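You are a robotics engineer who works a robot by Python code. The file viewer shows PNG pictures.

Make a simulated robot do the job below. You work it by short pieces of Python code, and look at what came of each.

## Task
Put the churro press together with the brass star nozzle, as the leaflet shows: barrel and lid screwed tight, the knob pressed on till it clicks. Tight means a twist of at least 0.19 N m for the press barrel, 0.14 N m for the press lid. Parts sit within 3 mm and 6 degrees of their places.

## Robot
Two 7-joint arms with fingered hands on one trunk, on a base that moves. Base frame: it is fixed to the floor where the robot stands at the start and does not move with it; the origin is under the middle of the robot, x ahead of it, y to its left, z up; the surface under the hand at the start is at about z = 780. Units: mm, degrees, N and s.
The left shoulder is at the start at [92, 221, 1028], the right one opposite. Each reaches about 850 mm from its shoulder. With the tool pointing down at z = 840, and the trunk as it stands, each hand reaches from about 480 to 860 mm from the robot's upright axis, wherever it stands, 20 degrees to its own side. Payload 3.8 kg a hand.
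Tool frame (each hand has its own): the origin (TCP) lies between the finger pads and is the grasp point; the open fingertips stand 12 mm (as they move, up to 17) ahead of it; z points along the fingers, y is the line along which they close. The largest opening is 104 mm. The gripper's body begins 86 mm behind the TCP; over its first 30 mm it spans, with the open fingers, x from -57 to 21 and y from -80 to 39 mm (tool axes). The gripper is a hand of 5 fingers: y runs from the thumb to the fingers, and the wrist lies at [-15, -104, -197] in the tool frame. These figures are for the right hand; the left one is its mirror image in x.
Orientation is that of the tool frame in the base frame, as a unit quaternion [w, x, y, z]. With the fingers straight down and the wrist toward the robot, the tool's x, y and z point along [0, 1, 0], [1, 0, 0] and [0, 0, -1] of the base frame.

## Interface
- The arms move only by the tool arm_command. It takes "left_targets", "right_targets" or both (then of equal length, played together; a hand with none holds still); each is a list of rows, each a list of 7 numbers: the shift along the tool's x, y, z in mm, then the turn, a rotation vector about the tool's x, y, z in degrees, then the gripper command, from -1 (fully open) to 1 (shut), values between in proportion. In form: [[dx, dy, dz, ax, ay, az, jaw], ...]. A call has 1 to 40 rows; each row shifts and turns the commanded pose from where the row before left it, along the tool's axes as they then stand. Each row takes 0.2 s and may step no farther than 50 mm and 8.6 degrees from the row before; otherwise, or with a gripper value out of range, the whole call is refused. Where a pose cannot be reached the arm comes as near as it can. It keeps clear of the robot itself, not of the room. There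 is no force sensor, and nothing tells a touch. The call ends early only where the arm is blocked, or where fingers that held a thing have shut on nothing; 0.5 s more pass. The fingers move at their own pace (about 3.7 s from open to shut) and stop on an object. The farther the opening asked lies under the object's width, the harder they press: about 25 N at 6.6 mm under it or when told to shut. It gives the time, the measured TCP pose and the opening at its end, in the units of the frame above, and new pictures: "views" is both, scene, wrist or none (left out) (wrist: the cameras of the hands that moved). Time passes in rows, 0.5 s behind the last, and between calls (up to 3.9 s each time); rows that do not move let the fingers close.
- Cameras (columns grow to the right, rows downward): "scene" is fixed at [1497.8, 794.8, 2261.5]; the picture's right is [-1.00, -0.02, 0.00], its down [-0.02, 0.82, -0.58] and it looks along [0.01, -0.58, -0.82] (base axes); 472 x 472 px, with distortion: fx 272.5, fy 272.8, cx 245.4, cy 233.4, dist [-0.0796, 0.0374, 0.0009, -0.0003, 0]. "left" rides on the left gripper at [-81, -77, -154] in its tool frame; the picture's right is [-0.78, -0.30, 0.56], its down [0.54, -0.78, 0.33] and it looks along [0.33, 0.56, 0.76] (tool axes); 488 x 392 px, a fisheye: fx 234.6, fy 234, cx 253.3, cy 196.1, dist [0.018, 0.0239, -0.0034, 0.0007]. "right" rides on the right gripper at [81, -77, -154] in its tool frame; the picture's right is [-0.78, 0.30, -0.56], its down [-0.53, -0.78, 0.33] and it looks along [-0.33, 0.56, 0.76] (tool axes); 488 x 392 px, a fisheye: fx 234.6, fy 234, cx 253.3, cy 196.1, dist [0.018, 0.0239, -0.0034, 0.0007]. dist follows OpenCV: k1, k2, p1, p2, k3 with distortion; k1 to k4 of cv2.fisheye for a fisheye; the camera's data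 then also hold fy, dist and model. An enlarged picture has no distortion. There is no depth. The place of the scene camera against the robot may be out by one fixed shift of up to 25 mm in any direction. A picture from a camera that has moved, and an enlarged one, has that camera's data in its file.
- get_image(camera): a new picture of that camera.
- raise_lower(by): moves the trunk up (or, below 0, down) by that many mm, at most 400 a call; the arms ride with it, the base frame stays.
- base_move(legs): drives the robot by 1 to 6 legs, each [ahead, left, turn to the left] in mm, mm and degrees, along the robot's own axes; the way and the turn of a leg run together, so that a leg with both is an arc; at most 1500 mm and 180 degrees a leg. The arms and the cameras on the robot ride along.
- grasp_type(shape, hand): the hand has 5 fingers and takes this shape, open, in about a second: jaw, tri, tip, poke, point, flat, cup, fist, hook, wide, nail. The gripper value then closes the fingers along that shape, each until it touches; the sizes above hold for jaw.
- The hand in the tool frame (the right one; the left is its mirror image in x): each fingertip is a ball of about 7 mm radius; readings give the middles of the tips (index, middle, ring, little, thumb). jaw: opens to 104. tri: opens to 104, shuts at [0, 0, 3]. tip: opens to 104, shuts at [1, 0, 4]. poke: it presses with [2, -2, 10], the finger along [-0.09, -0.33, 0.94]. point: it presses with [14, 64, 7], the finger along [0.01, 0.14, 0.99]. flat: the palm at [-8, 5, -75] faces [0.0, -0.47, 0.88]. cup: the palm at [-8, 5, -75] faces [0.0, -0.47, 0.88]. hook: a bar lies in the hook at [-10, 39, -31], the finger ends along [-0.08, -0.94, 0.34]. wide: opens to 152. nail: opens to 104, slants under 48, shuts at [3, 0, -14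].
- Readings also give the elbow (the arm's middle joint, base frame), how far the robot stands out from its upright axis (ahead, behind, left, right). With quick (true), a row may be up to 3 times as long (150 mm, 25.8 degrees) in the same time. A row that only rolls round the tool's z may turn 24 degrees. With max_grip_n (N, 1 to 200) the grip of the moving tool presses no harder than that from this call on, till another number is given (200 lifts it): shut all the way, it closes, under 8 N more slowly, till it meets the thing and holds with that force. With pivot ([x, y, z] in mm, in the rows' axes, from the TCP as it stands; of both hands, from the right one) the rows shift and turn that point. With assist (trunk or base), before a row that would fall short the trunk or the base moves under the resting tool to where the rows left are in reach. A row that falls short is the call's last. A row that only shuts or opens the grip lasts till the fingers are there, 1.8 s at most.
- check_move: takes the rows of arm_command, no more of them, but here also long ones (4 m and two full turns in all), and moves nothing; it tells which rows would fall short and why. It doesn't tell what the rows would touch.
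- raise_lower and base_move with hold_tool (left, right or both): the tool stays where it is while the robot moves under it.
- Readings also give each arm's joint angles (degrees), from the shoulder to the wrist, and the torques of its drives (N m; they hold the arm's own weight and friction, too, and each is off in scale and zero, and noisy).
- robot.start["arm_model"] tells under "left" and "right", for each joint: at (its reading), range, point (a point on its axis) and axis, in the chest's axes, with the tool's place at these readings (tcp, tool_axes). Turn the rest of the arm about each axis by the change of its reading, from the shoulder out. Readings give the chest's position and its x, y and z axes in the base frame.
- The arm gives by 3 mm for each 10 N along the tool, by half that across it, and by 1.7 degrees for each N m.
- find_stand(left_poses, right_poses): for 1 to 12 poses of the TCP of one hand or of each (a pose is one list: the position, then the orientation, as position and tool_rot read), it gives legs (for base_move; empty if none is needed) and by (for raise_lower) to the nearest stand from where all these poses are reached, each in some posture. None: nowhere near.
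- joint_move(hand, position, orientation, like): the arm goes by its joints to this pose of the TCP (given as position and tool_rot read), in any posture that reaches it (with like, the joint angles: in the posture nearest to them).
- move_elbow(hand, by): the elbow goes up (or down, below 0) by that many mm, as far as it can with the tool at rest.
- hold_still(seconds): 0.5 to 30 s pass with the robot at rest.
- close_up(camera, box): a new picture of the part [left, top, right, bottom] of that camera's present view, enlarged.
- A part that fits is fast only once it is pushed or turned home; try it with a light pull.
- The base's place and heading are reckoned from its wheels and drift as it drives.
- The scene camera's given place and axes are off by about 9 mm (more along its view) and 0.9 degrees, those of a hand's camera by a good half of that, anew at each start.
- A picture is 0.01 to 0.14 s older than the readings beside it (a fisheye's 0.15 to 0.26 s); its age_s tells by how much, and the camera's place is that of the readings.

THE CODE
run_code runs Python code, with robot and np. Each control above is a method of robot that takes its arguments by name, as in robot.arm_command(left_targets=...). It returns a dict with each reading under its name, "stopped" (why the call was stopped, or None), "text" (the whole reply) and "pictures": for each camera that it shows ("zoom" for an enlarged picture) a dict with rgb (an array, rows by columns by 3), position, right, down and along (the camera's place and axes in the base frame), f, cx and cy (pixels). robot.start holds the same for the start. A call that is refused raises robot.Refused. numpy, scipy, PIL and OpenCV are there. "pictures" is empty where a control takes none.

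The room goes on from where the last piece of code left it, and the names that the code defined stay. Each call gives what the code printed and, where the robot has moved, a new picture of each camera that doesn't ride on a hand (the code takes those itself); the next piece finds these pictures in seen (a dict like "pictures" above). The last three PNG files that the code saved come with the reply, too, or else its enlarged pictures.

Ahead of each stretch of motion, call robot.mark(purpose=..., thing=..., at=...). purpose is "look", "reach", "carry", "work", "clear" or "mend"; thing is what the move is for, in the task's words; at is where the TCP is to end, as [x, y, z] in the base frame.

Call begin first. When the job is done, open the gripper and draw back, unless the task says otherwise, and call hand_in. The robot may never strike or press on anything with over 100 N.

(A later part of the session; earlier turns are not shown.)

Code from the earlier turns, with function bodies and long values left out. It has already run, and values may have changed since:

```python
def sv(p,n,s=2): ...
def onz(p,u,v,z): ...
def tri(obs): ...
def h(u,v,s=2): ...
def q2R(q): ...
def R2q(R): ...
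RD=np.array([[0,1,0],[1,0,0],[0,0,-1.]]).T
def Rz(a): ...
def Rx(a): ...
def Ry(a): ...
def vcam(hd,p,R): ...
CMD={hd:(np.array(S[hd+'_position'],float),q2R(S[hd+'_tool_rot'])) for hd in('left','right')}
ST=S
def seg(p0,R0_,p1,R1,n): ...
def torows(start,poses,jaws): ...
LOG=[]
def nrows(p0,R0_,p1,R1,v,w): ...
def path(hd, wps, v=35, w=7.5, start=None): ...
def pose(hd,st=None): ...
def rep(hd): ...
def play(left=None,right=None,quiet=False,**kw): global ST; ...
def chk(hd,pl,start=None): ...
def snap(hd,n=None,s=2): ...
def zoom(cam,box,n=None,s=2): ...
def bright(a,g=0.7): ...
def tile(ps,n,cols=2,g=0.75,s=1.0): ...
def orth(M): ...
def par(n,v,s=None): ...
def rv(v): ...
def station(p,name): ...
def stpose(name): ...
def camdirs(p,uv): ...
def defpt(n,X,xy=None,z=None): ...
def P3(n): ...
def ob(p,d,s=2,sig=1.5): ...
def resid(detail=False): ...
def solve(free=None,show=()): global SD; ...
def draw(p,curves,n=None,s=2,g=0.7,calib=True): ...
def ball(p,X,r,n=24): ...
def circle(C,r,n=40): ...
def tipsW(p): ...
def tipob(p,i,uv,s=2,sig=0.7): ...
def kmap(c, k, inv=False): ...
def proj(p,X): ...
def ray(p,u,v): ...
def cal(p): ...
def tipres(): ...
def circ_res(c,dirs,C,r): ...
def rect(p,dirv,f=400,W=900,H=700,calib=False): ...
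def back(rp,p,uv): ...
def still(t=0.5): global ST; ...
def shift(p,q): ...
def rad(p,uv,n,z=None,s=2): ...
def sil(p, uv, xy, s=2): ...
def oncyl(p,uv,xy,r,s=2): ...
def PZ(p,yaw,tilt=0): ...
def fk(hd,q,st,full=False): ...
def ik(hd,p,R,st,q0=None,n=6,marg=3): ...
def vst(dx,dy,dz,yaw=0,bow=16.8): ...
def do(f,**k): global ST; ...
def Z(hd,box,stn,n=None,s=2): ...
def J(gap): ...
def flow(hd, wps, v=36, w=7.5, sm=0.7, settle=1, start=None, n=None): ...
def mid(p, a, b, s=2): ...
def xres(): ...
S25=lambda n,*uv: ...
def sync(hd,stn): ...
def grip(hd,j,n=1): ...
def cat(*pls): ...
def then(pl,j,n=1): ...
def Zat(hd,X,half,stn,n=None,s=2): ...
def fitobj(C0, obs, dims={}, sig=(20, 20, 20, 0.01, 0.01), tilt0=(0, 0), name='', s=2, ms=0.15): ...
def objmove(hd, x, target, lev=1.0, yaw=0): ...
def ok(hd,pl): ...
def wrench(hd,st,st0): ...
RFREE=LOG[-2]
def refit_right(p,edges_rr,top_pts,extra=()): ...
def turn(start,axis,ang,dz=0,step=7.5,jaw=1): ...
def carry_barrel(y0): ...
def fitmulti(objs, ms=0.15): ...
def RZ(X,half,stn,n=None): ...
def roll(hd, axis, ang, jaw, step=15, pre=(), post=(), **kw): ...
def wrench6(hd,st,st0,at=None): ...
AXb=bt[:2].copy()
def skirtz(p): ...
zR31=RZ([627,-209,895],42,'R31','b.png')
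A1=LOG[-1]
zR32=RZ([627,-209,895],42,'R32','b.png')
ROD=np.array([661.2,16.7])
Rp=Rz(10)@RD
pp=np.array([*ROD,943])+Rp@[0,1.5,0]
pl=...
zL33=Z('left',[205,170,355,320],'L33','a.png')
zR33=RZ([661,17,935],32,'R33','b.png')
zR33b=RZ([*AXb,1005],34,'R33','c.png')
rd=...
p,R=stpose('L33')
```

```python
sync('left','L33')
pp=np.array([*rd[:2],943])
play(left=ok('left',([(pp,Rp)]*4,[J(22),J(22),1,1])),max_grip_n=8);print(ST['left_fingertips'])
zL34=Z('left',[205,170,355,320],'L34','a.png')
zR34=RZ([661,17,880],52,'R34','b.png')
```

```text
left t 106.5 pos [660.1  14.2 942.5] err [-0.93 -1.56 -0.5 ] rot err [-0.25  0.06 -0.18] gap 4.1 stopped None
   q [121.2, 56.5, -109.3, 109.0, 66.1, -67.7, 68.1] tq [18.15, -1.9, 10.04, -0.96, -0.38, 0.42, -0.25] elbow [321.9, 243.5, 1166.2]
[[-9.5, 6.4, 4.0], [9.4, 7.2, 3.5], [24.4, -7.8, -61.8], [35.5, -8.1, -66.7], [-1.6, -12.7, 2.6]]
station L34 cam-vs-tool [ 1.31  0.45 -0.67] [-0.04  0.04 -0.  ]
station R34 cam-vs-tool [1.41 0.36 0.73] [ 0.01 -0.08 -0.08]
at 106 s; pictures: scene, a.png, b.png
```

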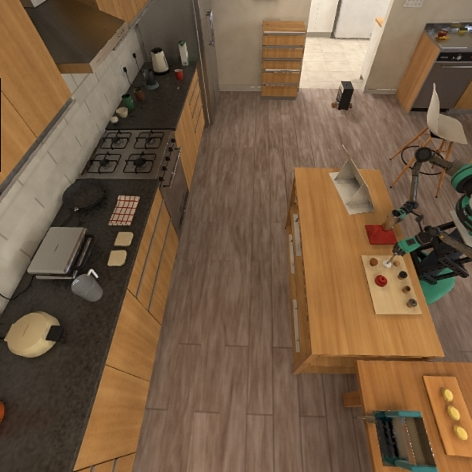

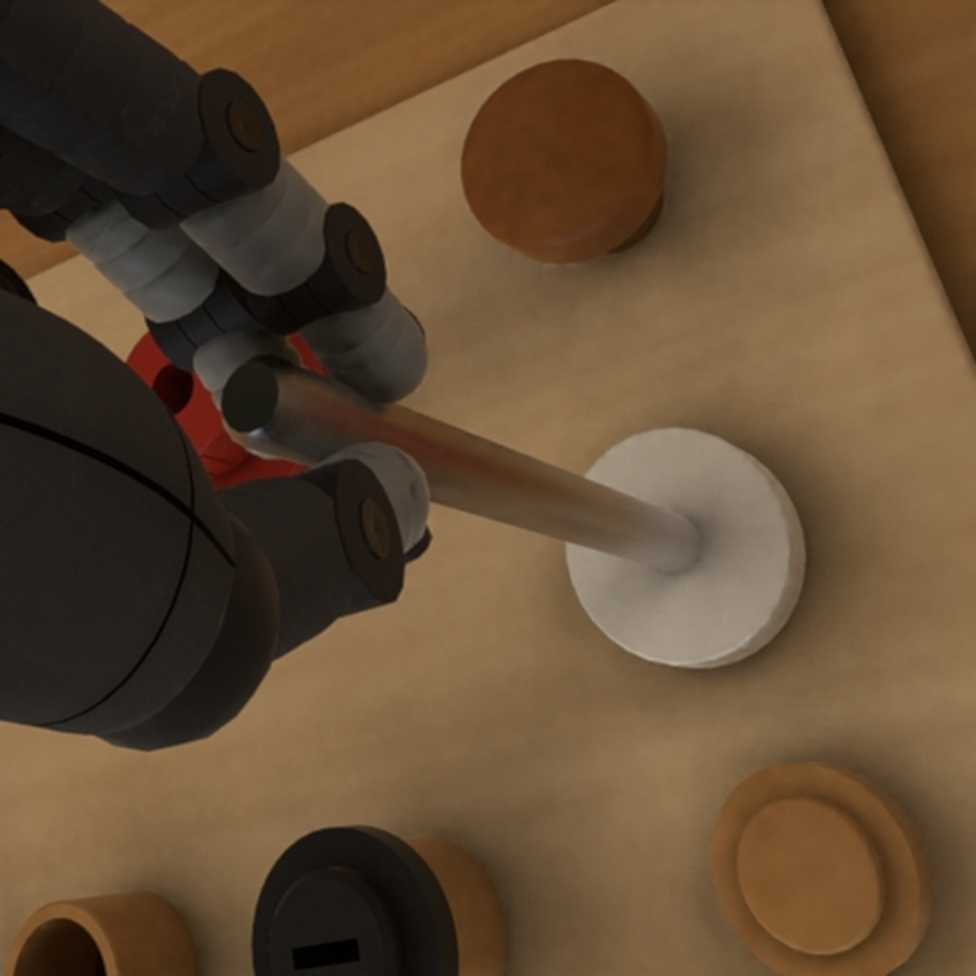

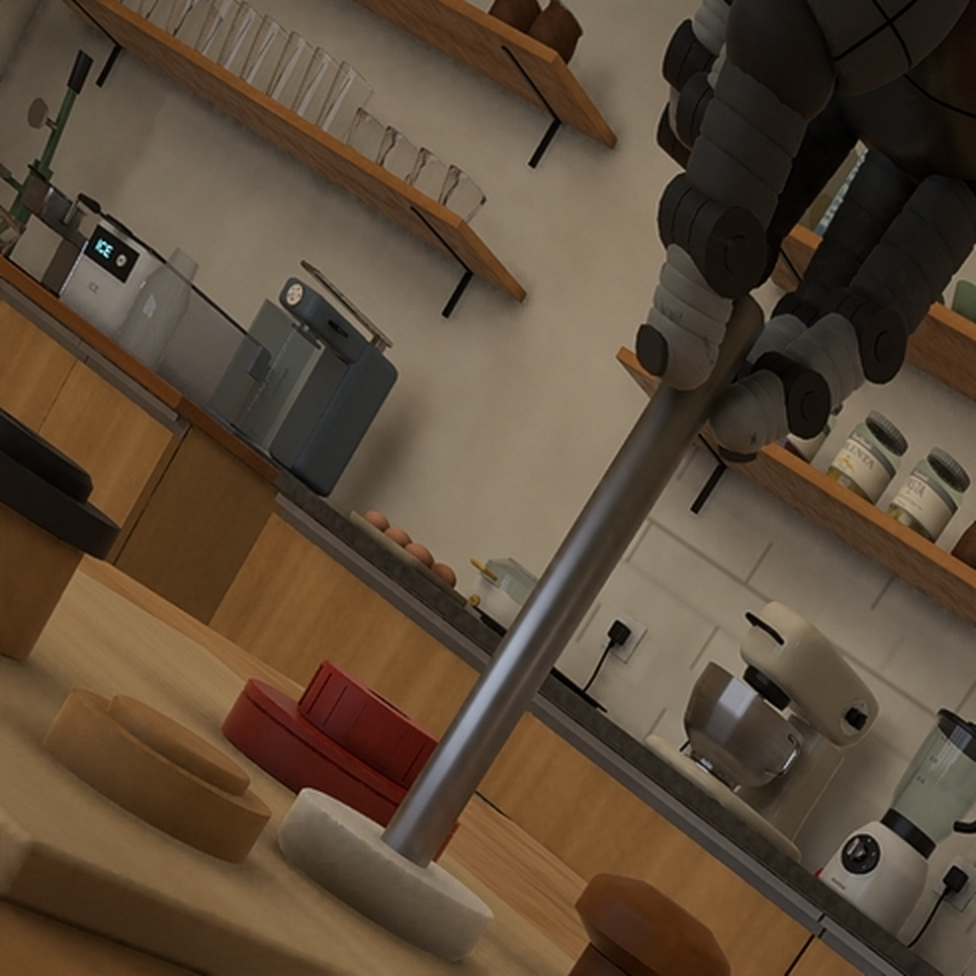

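```python
robot.mark(purpose='carry',thing='plunger',at=[*AXb,1054])
Rq=Rz(20)@RD
pl=flow('left',[(pp+[0,0,30],Rp,1,14),(pp+[-5,-20,190],Rp,1,32),([642,-100,1192],Rp,1,28),([*AXb,1192],Rq,1,25),([*AXb,1173],Rq,1,10)],sm=.9,settle=2)
print(np.array([p for p,R in pl[0]])[-14:])
play(left=ok('left',pl));print(ST['left_fingertips'],ST['chest position']);rep('right')
zL35=Z('left',[225,200,355,330],'L35','a.png')
zR35=RZ([*AXb,1030],42,'R35','b.png')
zL35b=Z('left',[290,225,350,285],'L35','c.png')
```

```text
[[ 653.84  -19.28 1141.31]
 [ 650.57  -41.48 1155.95]
 [ 647.23  -64.33 1170.02]
 [ 643.89  -87.23 1183.43]
 [ 640.63 -110.59 1190.9 ]
 [ 637.46 -134.44 1192.  ]
 [ 634.31 -158.38 1192.  ]
 [ 631.15 -182.32 1192.  ]
 [ 628.63 -201.44 1190.06]
 [ 627.69 -208.63 1183.3 ]
 [ 627.68 -208.68 1175.75]
 [ 627.68 -208.68 1173.  ]
 [ 627.68 -208.68 1173.  ]
 [ 627.68 -208.68 1173.  ]]
left t 111.3 pos [ 628.  -210.6 1173.2] err [ 0.32 -1.92  0.2 ] rot err [-0.09  0.07  0.04] gap 4.1 stopped None
   q [140.0, 12.8, -96.2, 77.8, 90.1, -96.3, 80.5] tq [19.42, 3.18, 7.44, -3.3, -0.49, 0.26, -0.26] elbow [373.5, 50.6, 1293.8]
[[-9.5, 6.4, 4.0], [7.8, 6.9, 4.2], [25.4, -5.1, -64.9], [36.1, -6.6, -70.0], [-1.6, -11.7, 2.9]] [109.9, -207.0, 1117.3]
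right t 111.3 pos [ 565.9 -260.7  804.3] err [-0.1  1.3  4.3] rot err [ 0.28 -0.08 -0.11] gap 0.0 stopped None
   q [-66.0, 143.5, 25.2, 123.4, -48.9, -64.2, 144.5] tq [9.76, 1.79, 2.66, -0.74, 0.41, 0.21, -0.1] elbow [397.0, -590.8, 1139.9]
station L35 cam-vs-tool [-0.64 -1.02  0.07] [-0.01 -0.01 -0.02]
station R35 cam-vs-tool [0.73 0.1  0.02] [0.12 0.04 0.2 ]
at 111 s; pictures: scene, a.png, b.png, c.png
```

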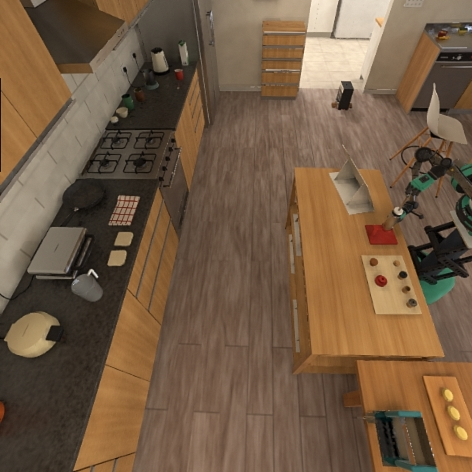

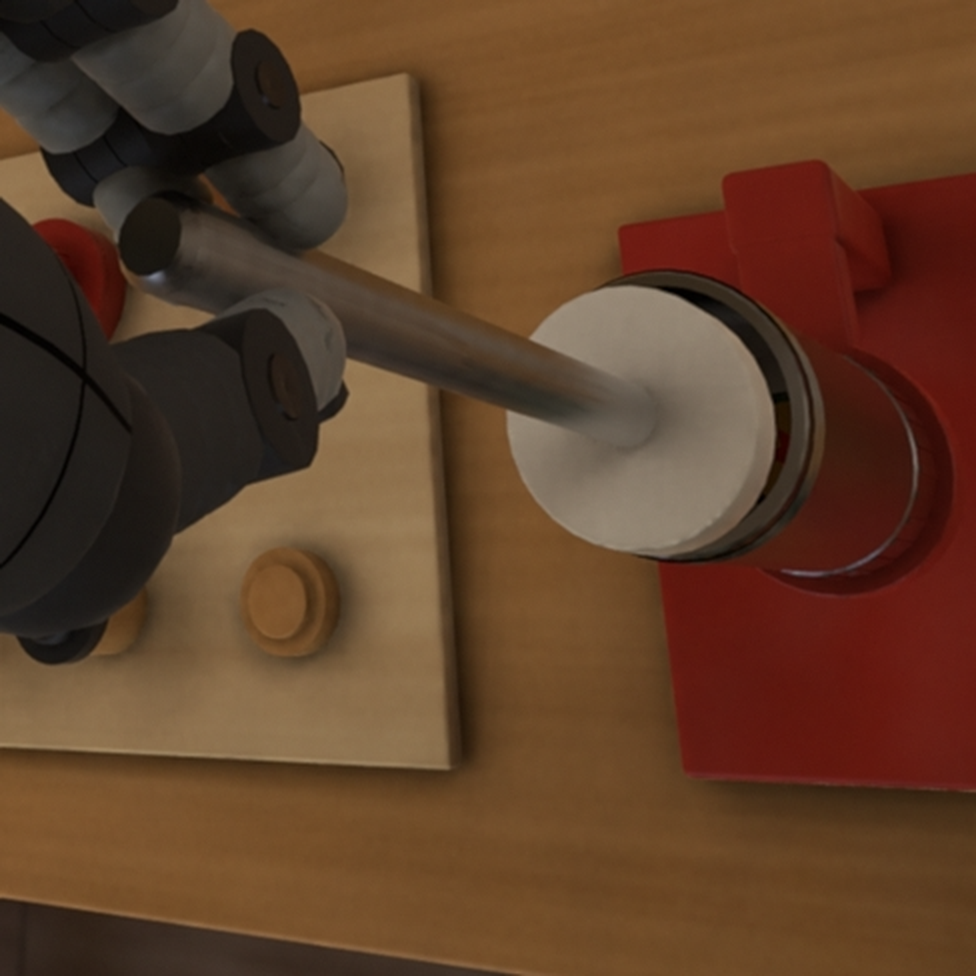

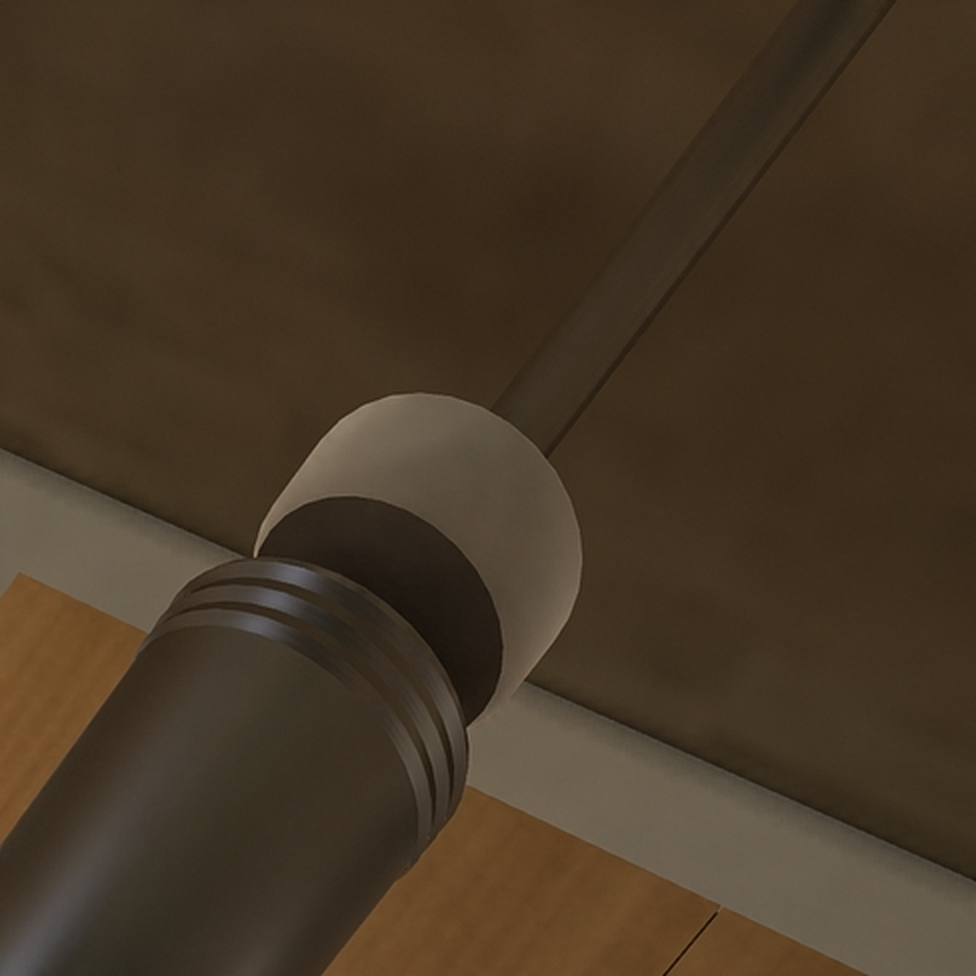

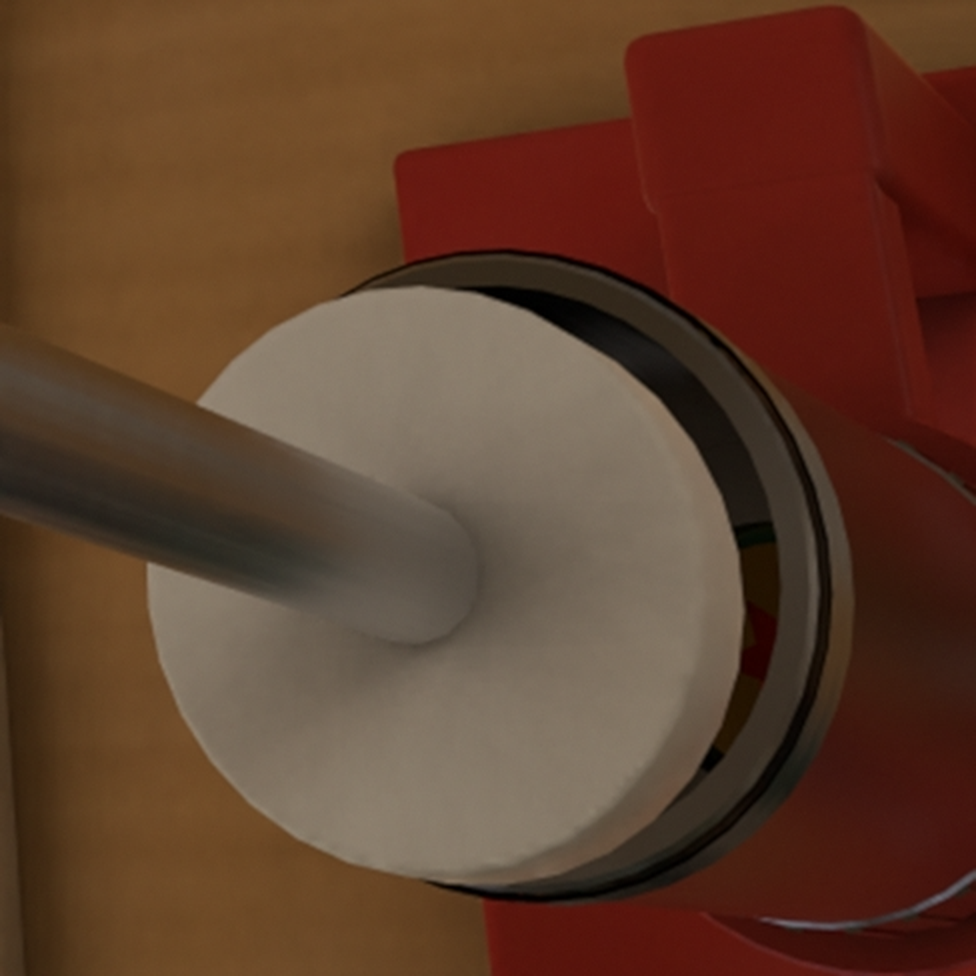

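```python
bt,pg_=fitmulti(dict(barrel=dict(C=[*AXb,1010.3],obs=[(zL35b,0,'ri',[(480,287),(570,298),(660,347),(730,427),(772,525),(778,620),(755,705),(710,770)]),
 (zR35,None,'ro',[(125,676),(60,764),(5,843),(390,892),(330,968)]),(zR35,-1,'rt',[(215,565),(280,558),(360,586),(425,648),(462,715)]),(zL35b,-1,'rt',[(390,270),(510,250),(620,275),(480,897)])],dims=dict(ro=(28.4,.2),ri=(25.2,.2),rt=(28.9,.4)),sig=(1,1,.7,.05,.05)),
 plunger=dict(C=[*AXb,1021],obs=[(zL35,169,0,[(150,236)]),(zL35,None,'r',[(330,256),(430,297),(520,335),(355,361),(440,389),(500,407)]),
 (zR35,None,'r',[(500,398),(640,209),(780,22),(557,444),(700,254),(880,19)]),
 (zR35,0,'rb',[(262,545),(300,506),(355,496),(420,517),(475,572),(501,640),(494,692)]),
 (zR35,'hp','rp',[(345,418),(385,397),(430,393),(480,405),(560,475),(581,540)]),
 (zL35b,'hp','rp',[(148,590),(170,680),(235,785),(330,857),(400,877),(240,355),(320,303),(410,286)])],dims=dict(r=(5.95,.1),rb=(22,1.5),rp=(24.3,.5),hp=(15,2)),sig=(20,20,20,4,4))))
print(stpose('L35')[0])
```

```text
barrel C [ 628.2  -210.06 1010.46] tilt [-0.01 -0.01] +- [0.05 0.05] {'ro': 28.46, 'ri': 25.13, 'rt': 29.01} rms [0.13, 0.16, 0.19, 0.07]
plunger C [ 624.17 -211.06 1022.32] tilt [-0.36  1.28] +- [0.13 0.14] {'r': 5.9, 'rb': 22.33, 'rp': 24.38, 'hp': 14.56} rms [0.08, 0.1, 0.12, 0.13, 0.13, 0.15]
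   L35 [-0.    0.41 -0.01 -0.07 -0.   -0.01]
   R35 [-0.32  0.38 -0.2   0.15  0.03  0.03]
  diff [  4.02   1.   -11.86] +- [0.1  0.11 0.23]
[ 627.68 -210.7  1173.22]
at 111 s; pictures: none, as the robot has not moved
```

```python
sync('left','L35');LFREE=LOG[-1]
p1,R1_=objmove('left',pg_,[*bt[:2],1017]);p2=p1+[0,0,-12]
play(left=ok('left',flow('left',[(p1,R1_,1,3),(p2,R1_,1,5)],sm=.5)))
zL36=Z('left',[225,200,355,330],'L36','a.png')
zR36=RZ([*AXb,1030],42,'R36','b.png')
```

```text
left t 113.1 pos [ 628.2 -208.3 1155. ] err [-0.12  2.34 -0.94] rot err [ 0.23  0.23 -0.07] gap 4.1 stopped None
   q [138.9, 13.9, -97.0, 81.5, 88.2, -95.0, 83.0] tq [18.77, 2.92, 8.0, -3.38, -0.54, 0.22, -0.25] elbow [378.6, 57.3, 1285.6]
station L36 cam-vs-tool [ 2.3  -0.48  0.04] [-0.01 -0.01  0.02]
station R36 cam-vs-tool [1.84 0.92 1.38] [0.18 0.11 0.15]
at 113 s; pictures: scene, a.png, b.png
```

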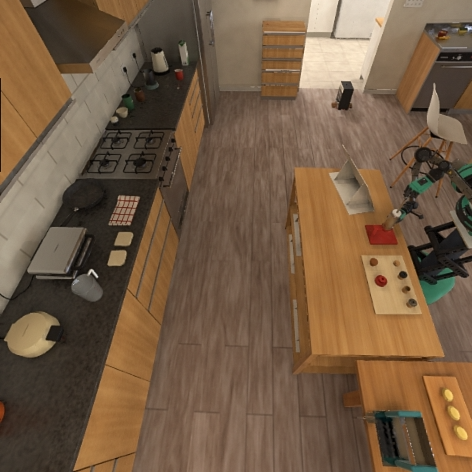

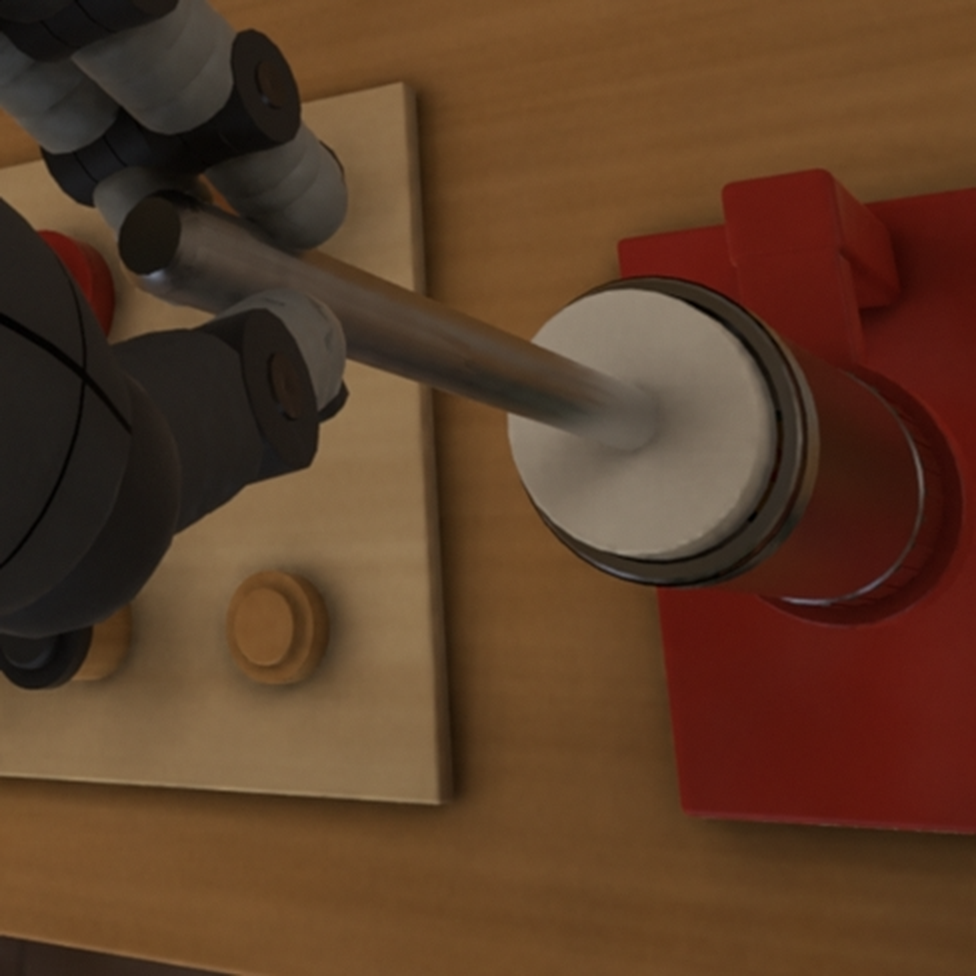

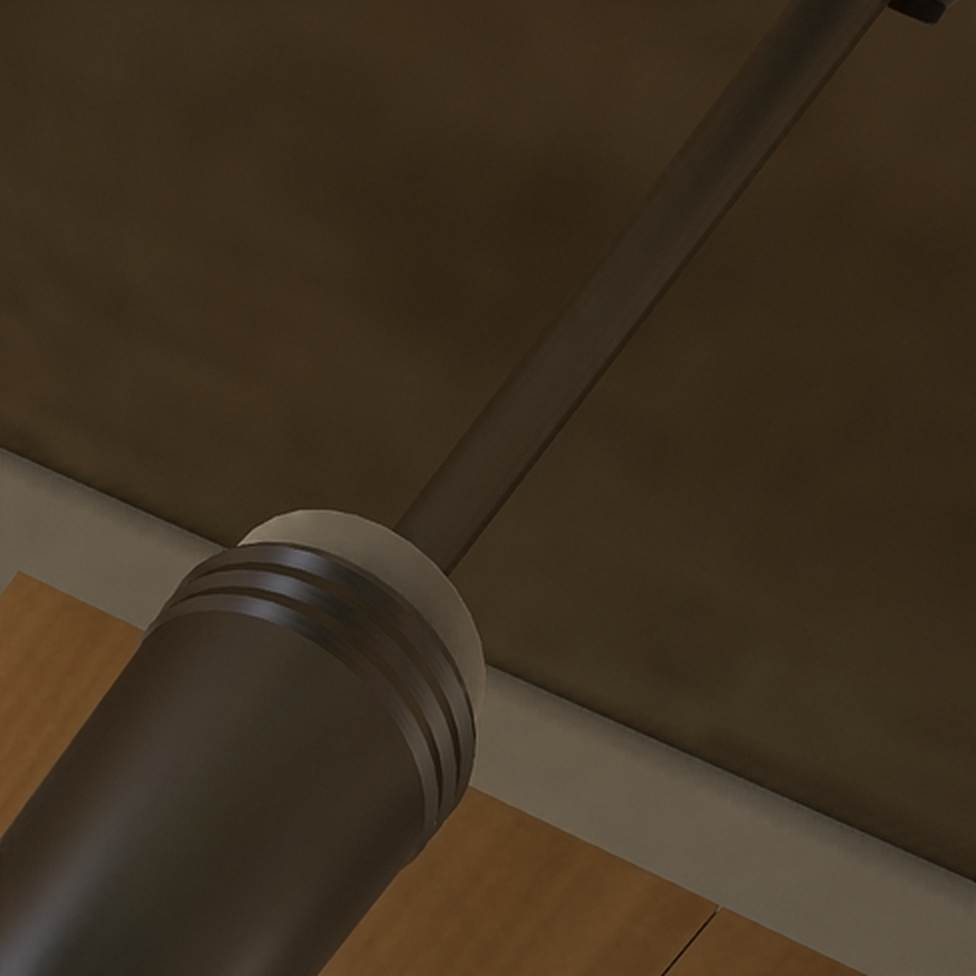

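```python
rep('right');print(ST['right_fingertips'],wrench('right',ST,RFREE),wrench('right',LFREE,RFREE),wrench('left',ST,LFREE),ST['chest position'])
cs=[circle([*AXb,1009.4],29,60)]
zR36b=RZ([627,-209,895],42,'R36')
tile([draw({**q,'st':'R33'},cs,s=1.3) for q in (zR33b,zR35,zR36)],'a.png',cols=3)
tile([zR32,zR36b],'b.png',s=1.5)
print(skirtz(zR36b)[0])
zL36b=Z('left',[290,225,350,285],'L36','c.png')
```

```text
right t 113.1 pos [ 565.6 -260.7  801.7] err [-0.4  1.3  1.7] rot err [ 0.27 -0.2  -0.2 ] gap 0.0 stopped None
   q [-66.2, 143.6, 25.2, 123.1, -49.0, -64.3, 144.5] tq [10.7, 1.78, 3.39, 0.18, 0.08, -0.02, -0.03] elbow [392.2, -586.4, 1138.2]
[[2.2, 1.9, 3.2], [-9.1, -3.1, -46.2], [-25.4, -7.6, -55.4], [-38.1, -9.0, -62.2], [6.5, -2.0, -40.5]] [-1.92 -0.27  5.26] [-3.83 -0.64  8.04] [ 0.13  0.07 -0.29] [110.2, -206.9, 1117.3]
904.24
at 113 s; pictures: a.png, b.png, c.png
```

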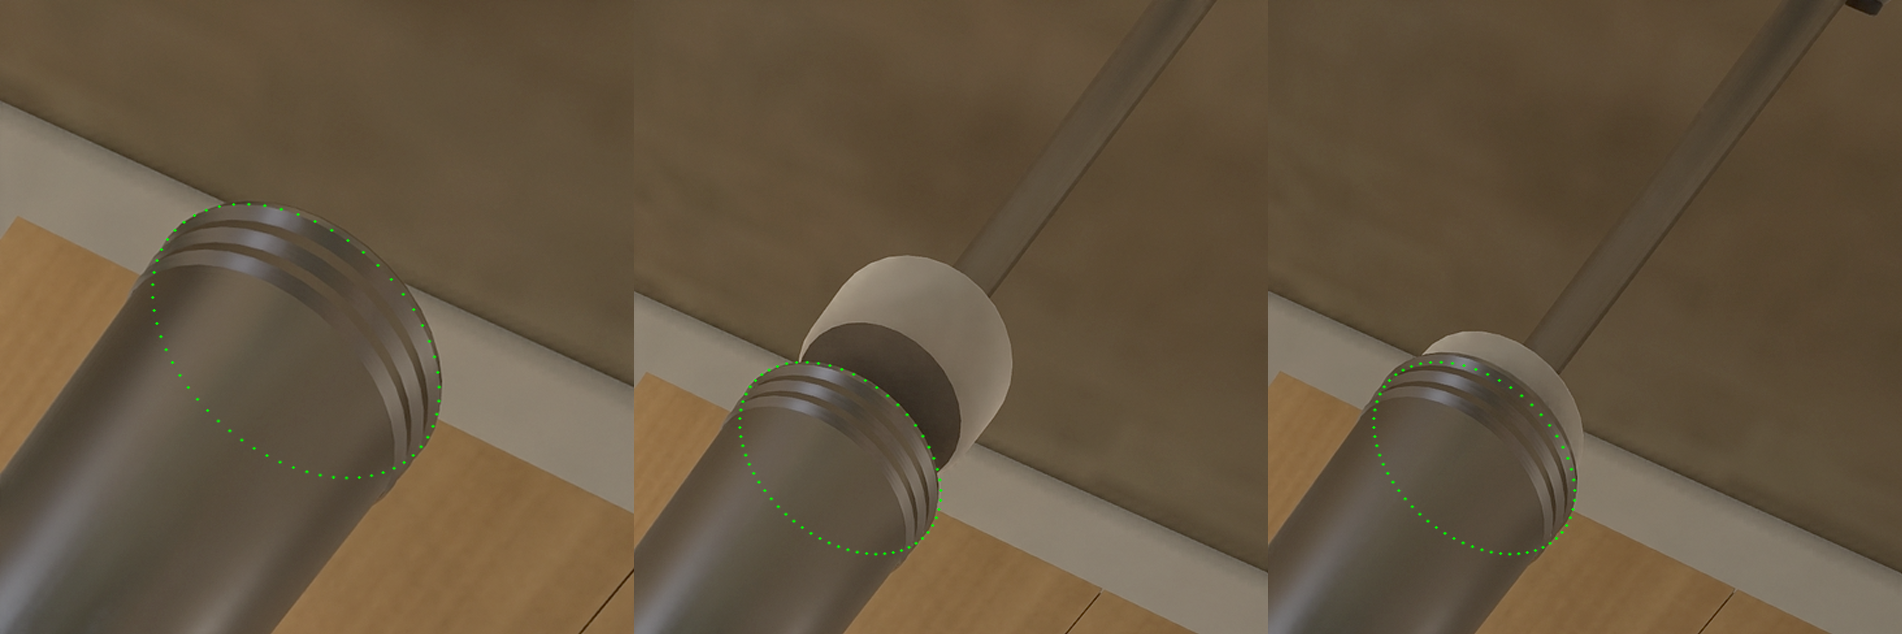

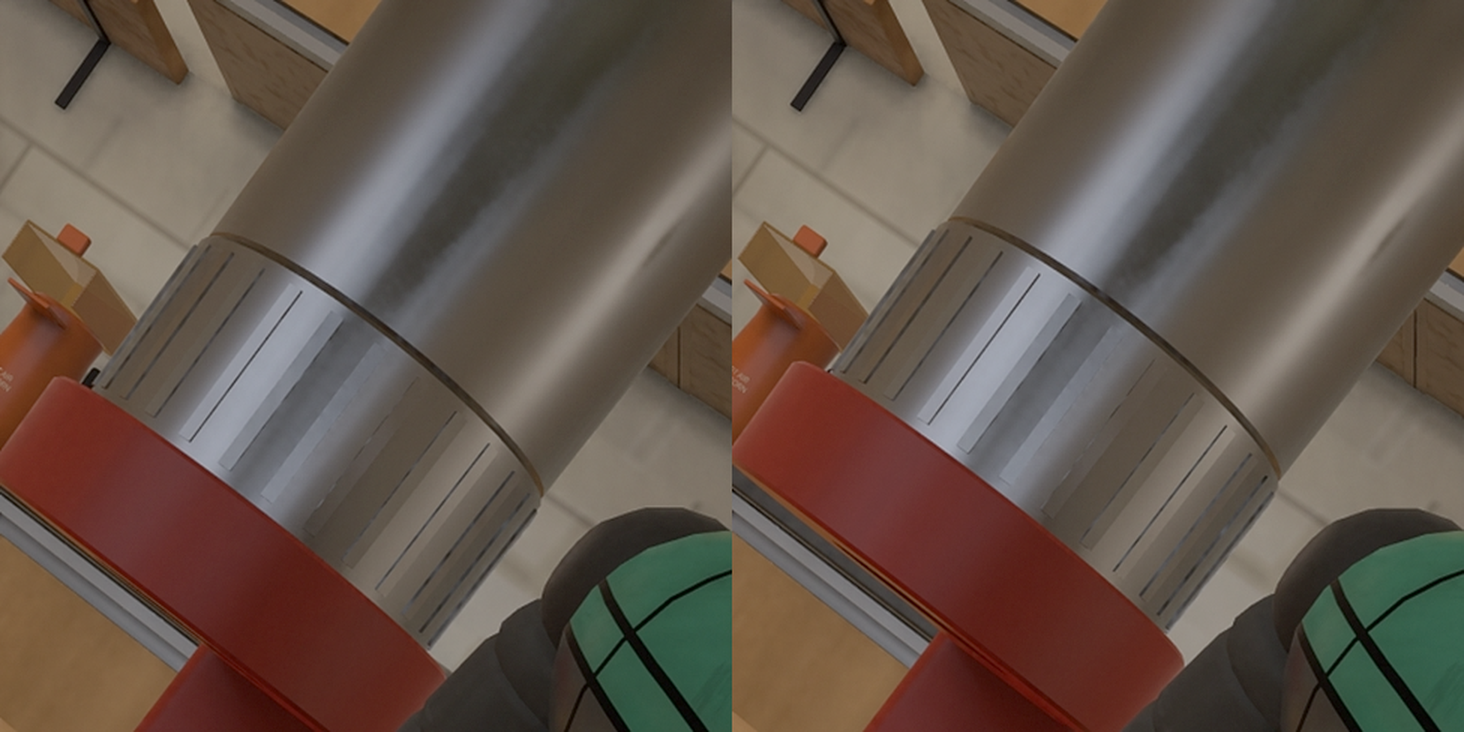

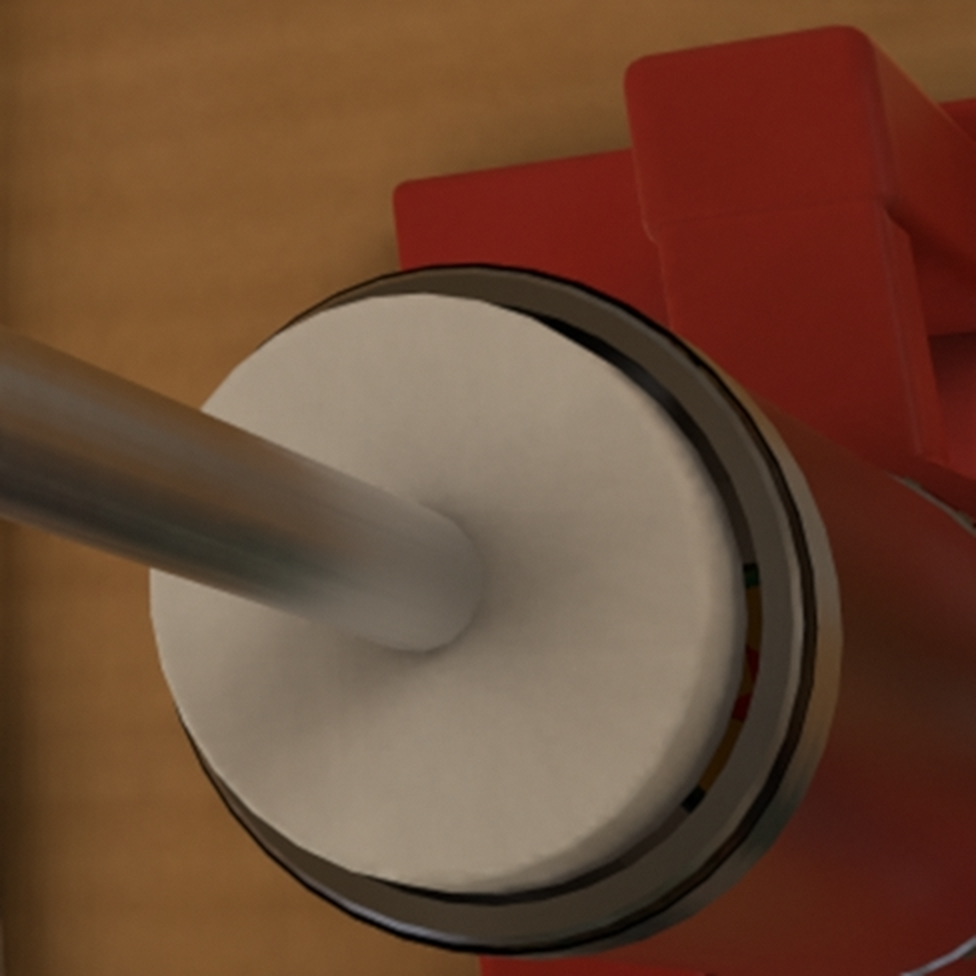

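```python
p,R=CMD['left'];p=p+[-.8,-.6,0]
play(left=ok('left',flow('left',[(p+[0,0,-14],R,1,7),(p+[0,0,-92],R,1,18),(p+[0,0,-103],R,1,4)],sm=.7)))
print(ST['left_fingertips']);rep('right')
zL37=Z('left',[225,200,355,330],'L37','a.png')
zR37=RZ([*AXb,1030],42,'R37','b.png');print(stpose('L37')[0])
```

```text
left t 116.0 pos [ 627.8 -208.9 1054.1] err [0.28 2.34 1.16] rot err [ 0.12 -0.12  0.09] gap 4.1 stopped None
   q [132.6, 16.8, -103.0, 93.6, 82.1, -87.8, 94.3] tq [15.49, 0.98, 6.08, -2.07, -0.09, 0.2, -0.25] elbow [395.8, 70.5, 1256.6]
[[-9.5, 6.4, 4.0], [7.8, 6.9, 4.2], [25.4, -5.1, -64.9], [36.1, -6.6, -70.0], [-1.6, -11.7, 2.9]]
right t 116.0 pos [ 567.3 -260.6  804.3] err [1.3 1.4 4.3] rot err [ 0.44 -0.33 -0.06] gap 0.0 stopped None
   q [-66.5, 143.8, 25.4, 122.7, -49.0, -64.4, 144.7] tq [8.03, 1.83, 1.41, 1.12, 0.29, 0.74, -0.07] elbow [395.3, -589.4, 1141.8]
station L37 cam-vs-tool [ 1.41 -0.35  0.75] [-0.06  0.    0.02]
station R37 cam-vs-tool [ 1.3   0.26 -0.74] [-0.06  0.02 -0.05]
[ 628.5  -209.08 1054.47]
at 116 s; pictures: scene, a.png, b.png
```

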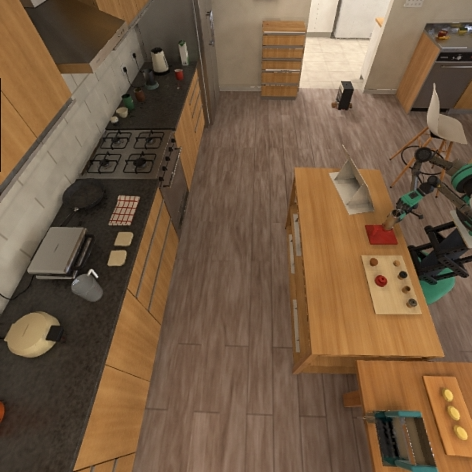

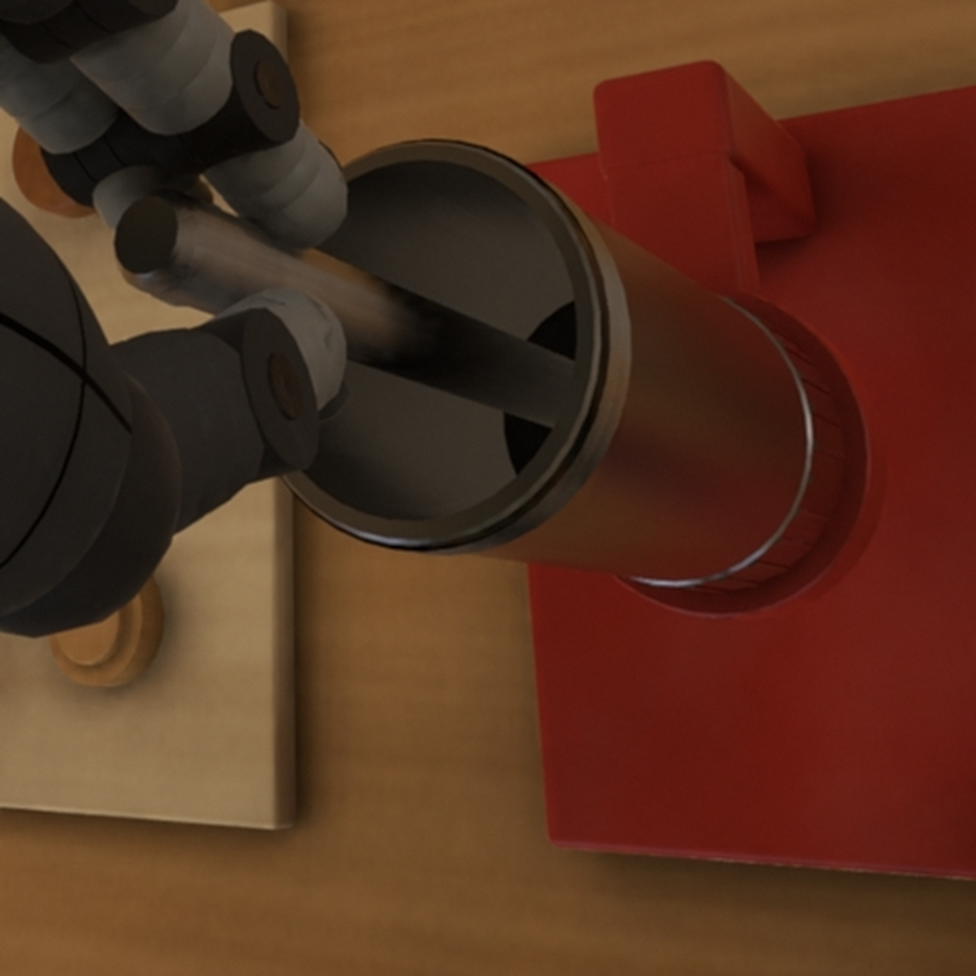

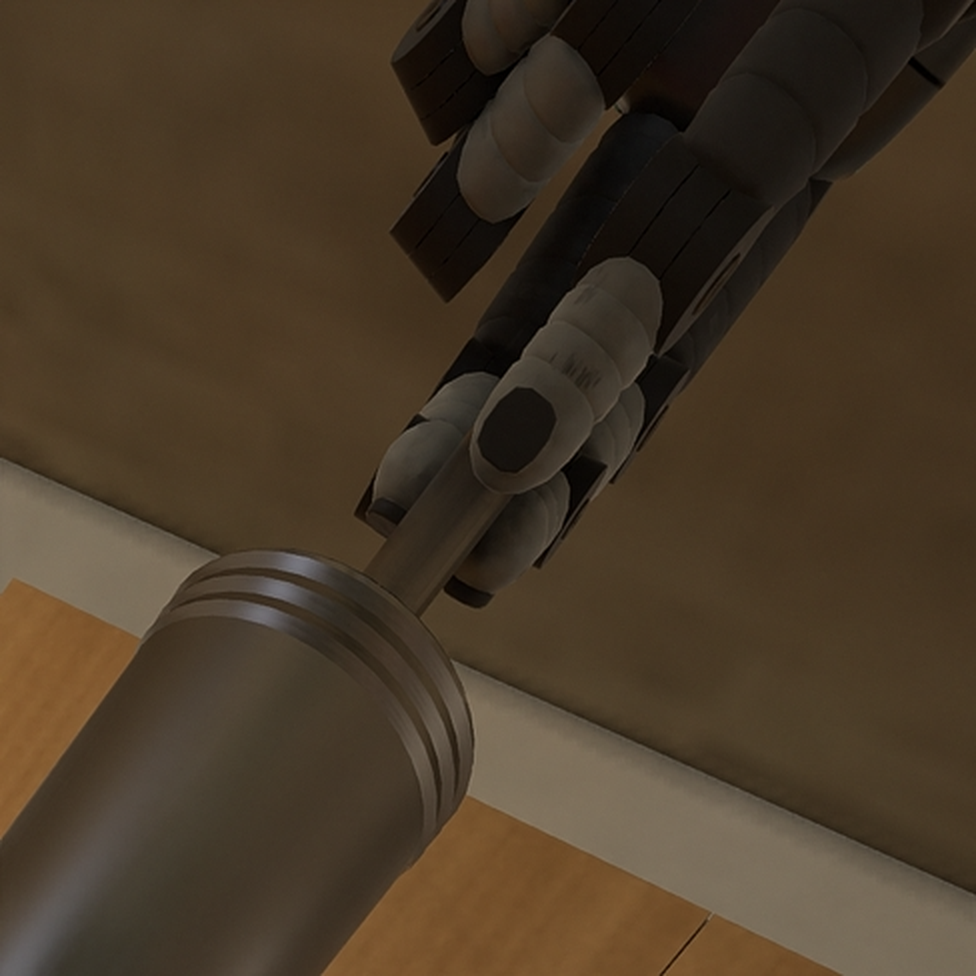

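```python
p,R=CMD['left']
robot.mark(purpose='clear',thing='plunger',at=list(p+[0,0,50]))
play(left=grip('left',J(34)),quiet=True);print(ST['left_finger_gap'])
zL38=Z('left',[205,180,355,330],'L38','c.png')
LID=np.array([726.4,126.7]);Rl=Rz(10)@RD;pl_=np.array([*LID,823.8])+Rl@[0,2.5,0]
robot.mark(purpose='reach',thing='press lid',at=list(pl_))
pl=flow('left',[(p+[0,0,50],R,J(60),22),([665,-110,1095],Rz(17)@RD,J(60)),(pl_+[0,-10,75],Rl,J(60),42),(pl_+[0,0,28],Rl,J(60),22)],w=8.3)
play(left=ok('left',pl));print(ST['left_fingertips'])
zL39=Z('left',[200,165,340,305],'L39','a.png')
zR39=RZ([*AXb,1030],42,'R39','b.png');print(stpose('L39')[0])
```

```text
34.8
station L38 cam-vs-tool [ 0.94 -0.88  0.57] [-0.21  0.07  0.03]
left t 121.3 pos [728.5 130.8 851.4] err [-0.36  3.67 -0.4 ] rot err [-0.07 -0.09  0.07] gap 58.4 stopped None
   q [112.5, 56.5, -116.4, 86.5, 68.1, -47.1, 52.5] tq [19.25, -1.49, 9.78, -0.43, -0.26, 0.75, -0.17] elbow [327.3, 245.3, 1135.0]
[[-9.2, 37.6, 3.9], [8.2, 36.8, 3.5], [24.6, -7.9, -55.0], [37.0, -8.6, -61.9], [0.5, -38.0, 3.0]]
station L39 cam-vs-tool [ 0.2  -0.84 -0.36] [-0.07  0.01  0.04]
station R39 cam-vs-tool [0.83 0.78 1.33] [0.01 0.03 0.09]
[728.6  130.38 851.22]
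at 121 s; pictures: scene, c.png, a.png, b.png
```

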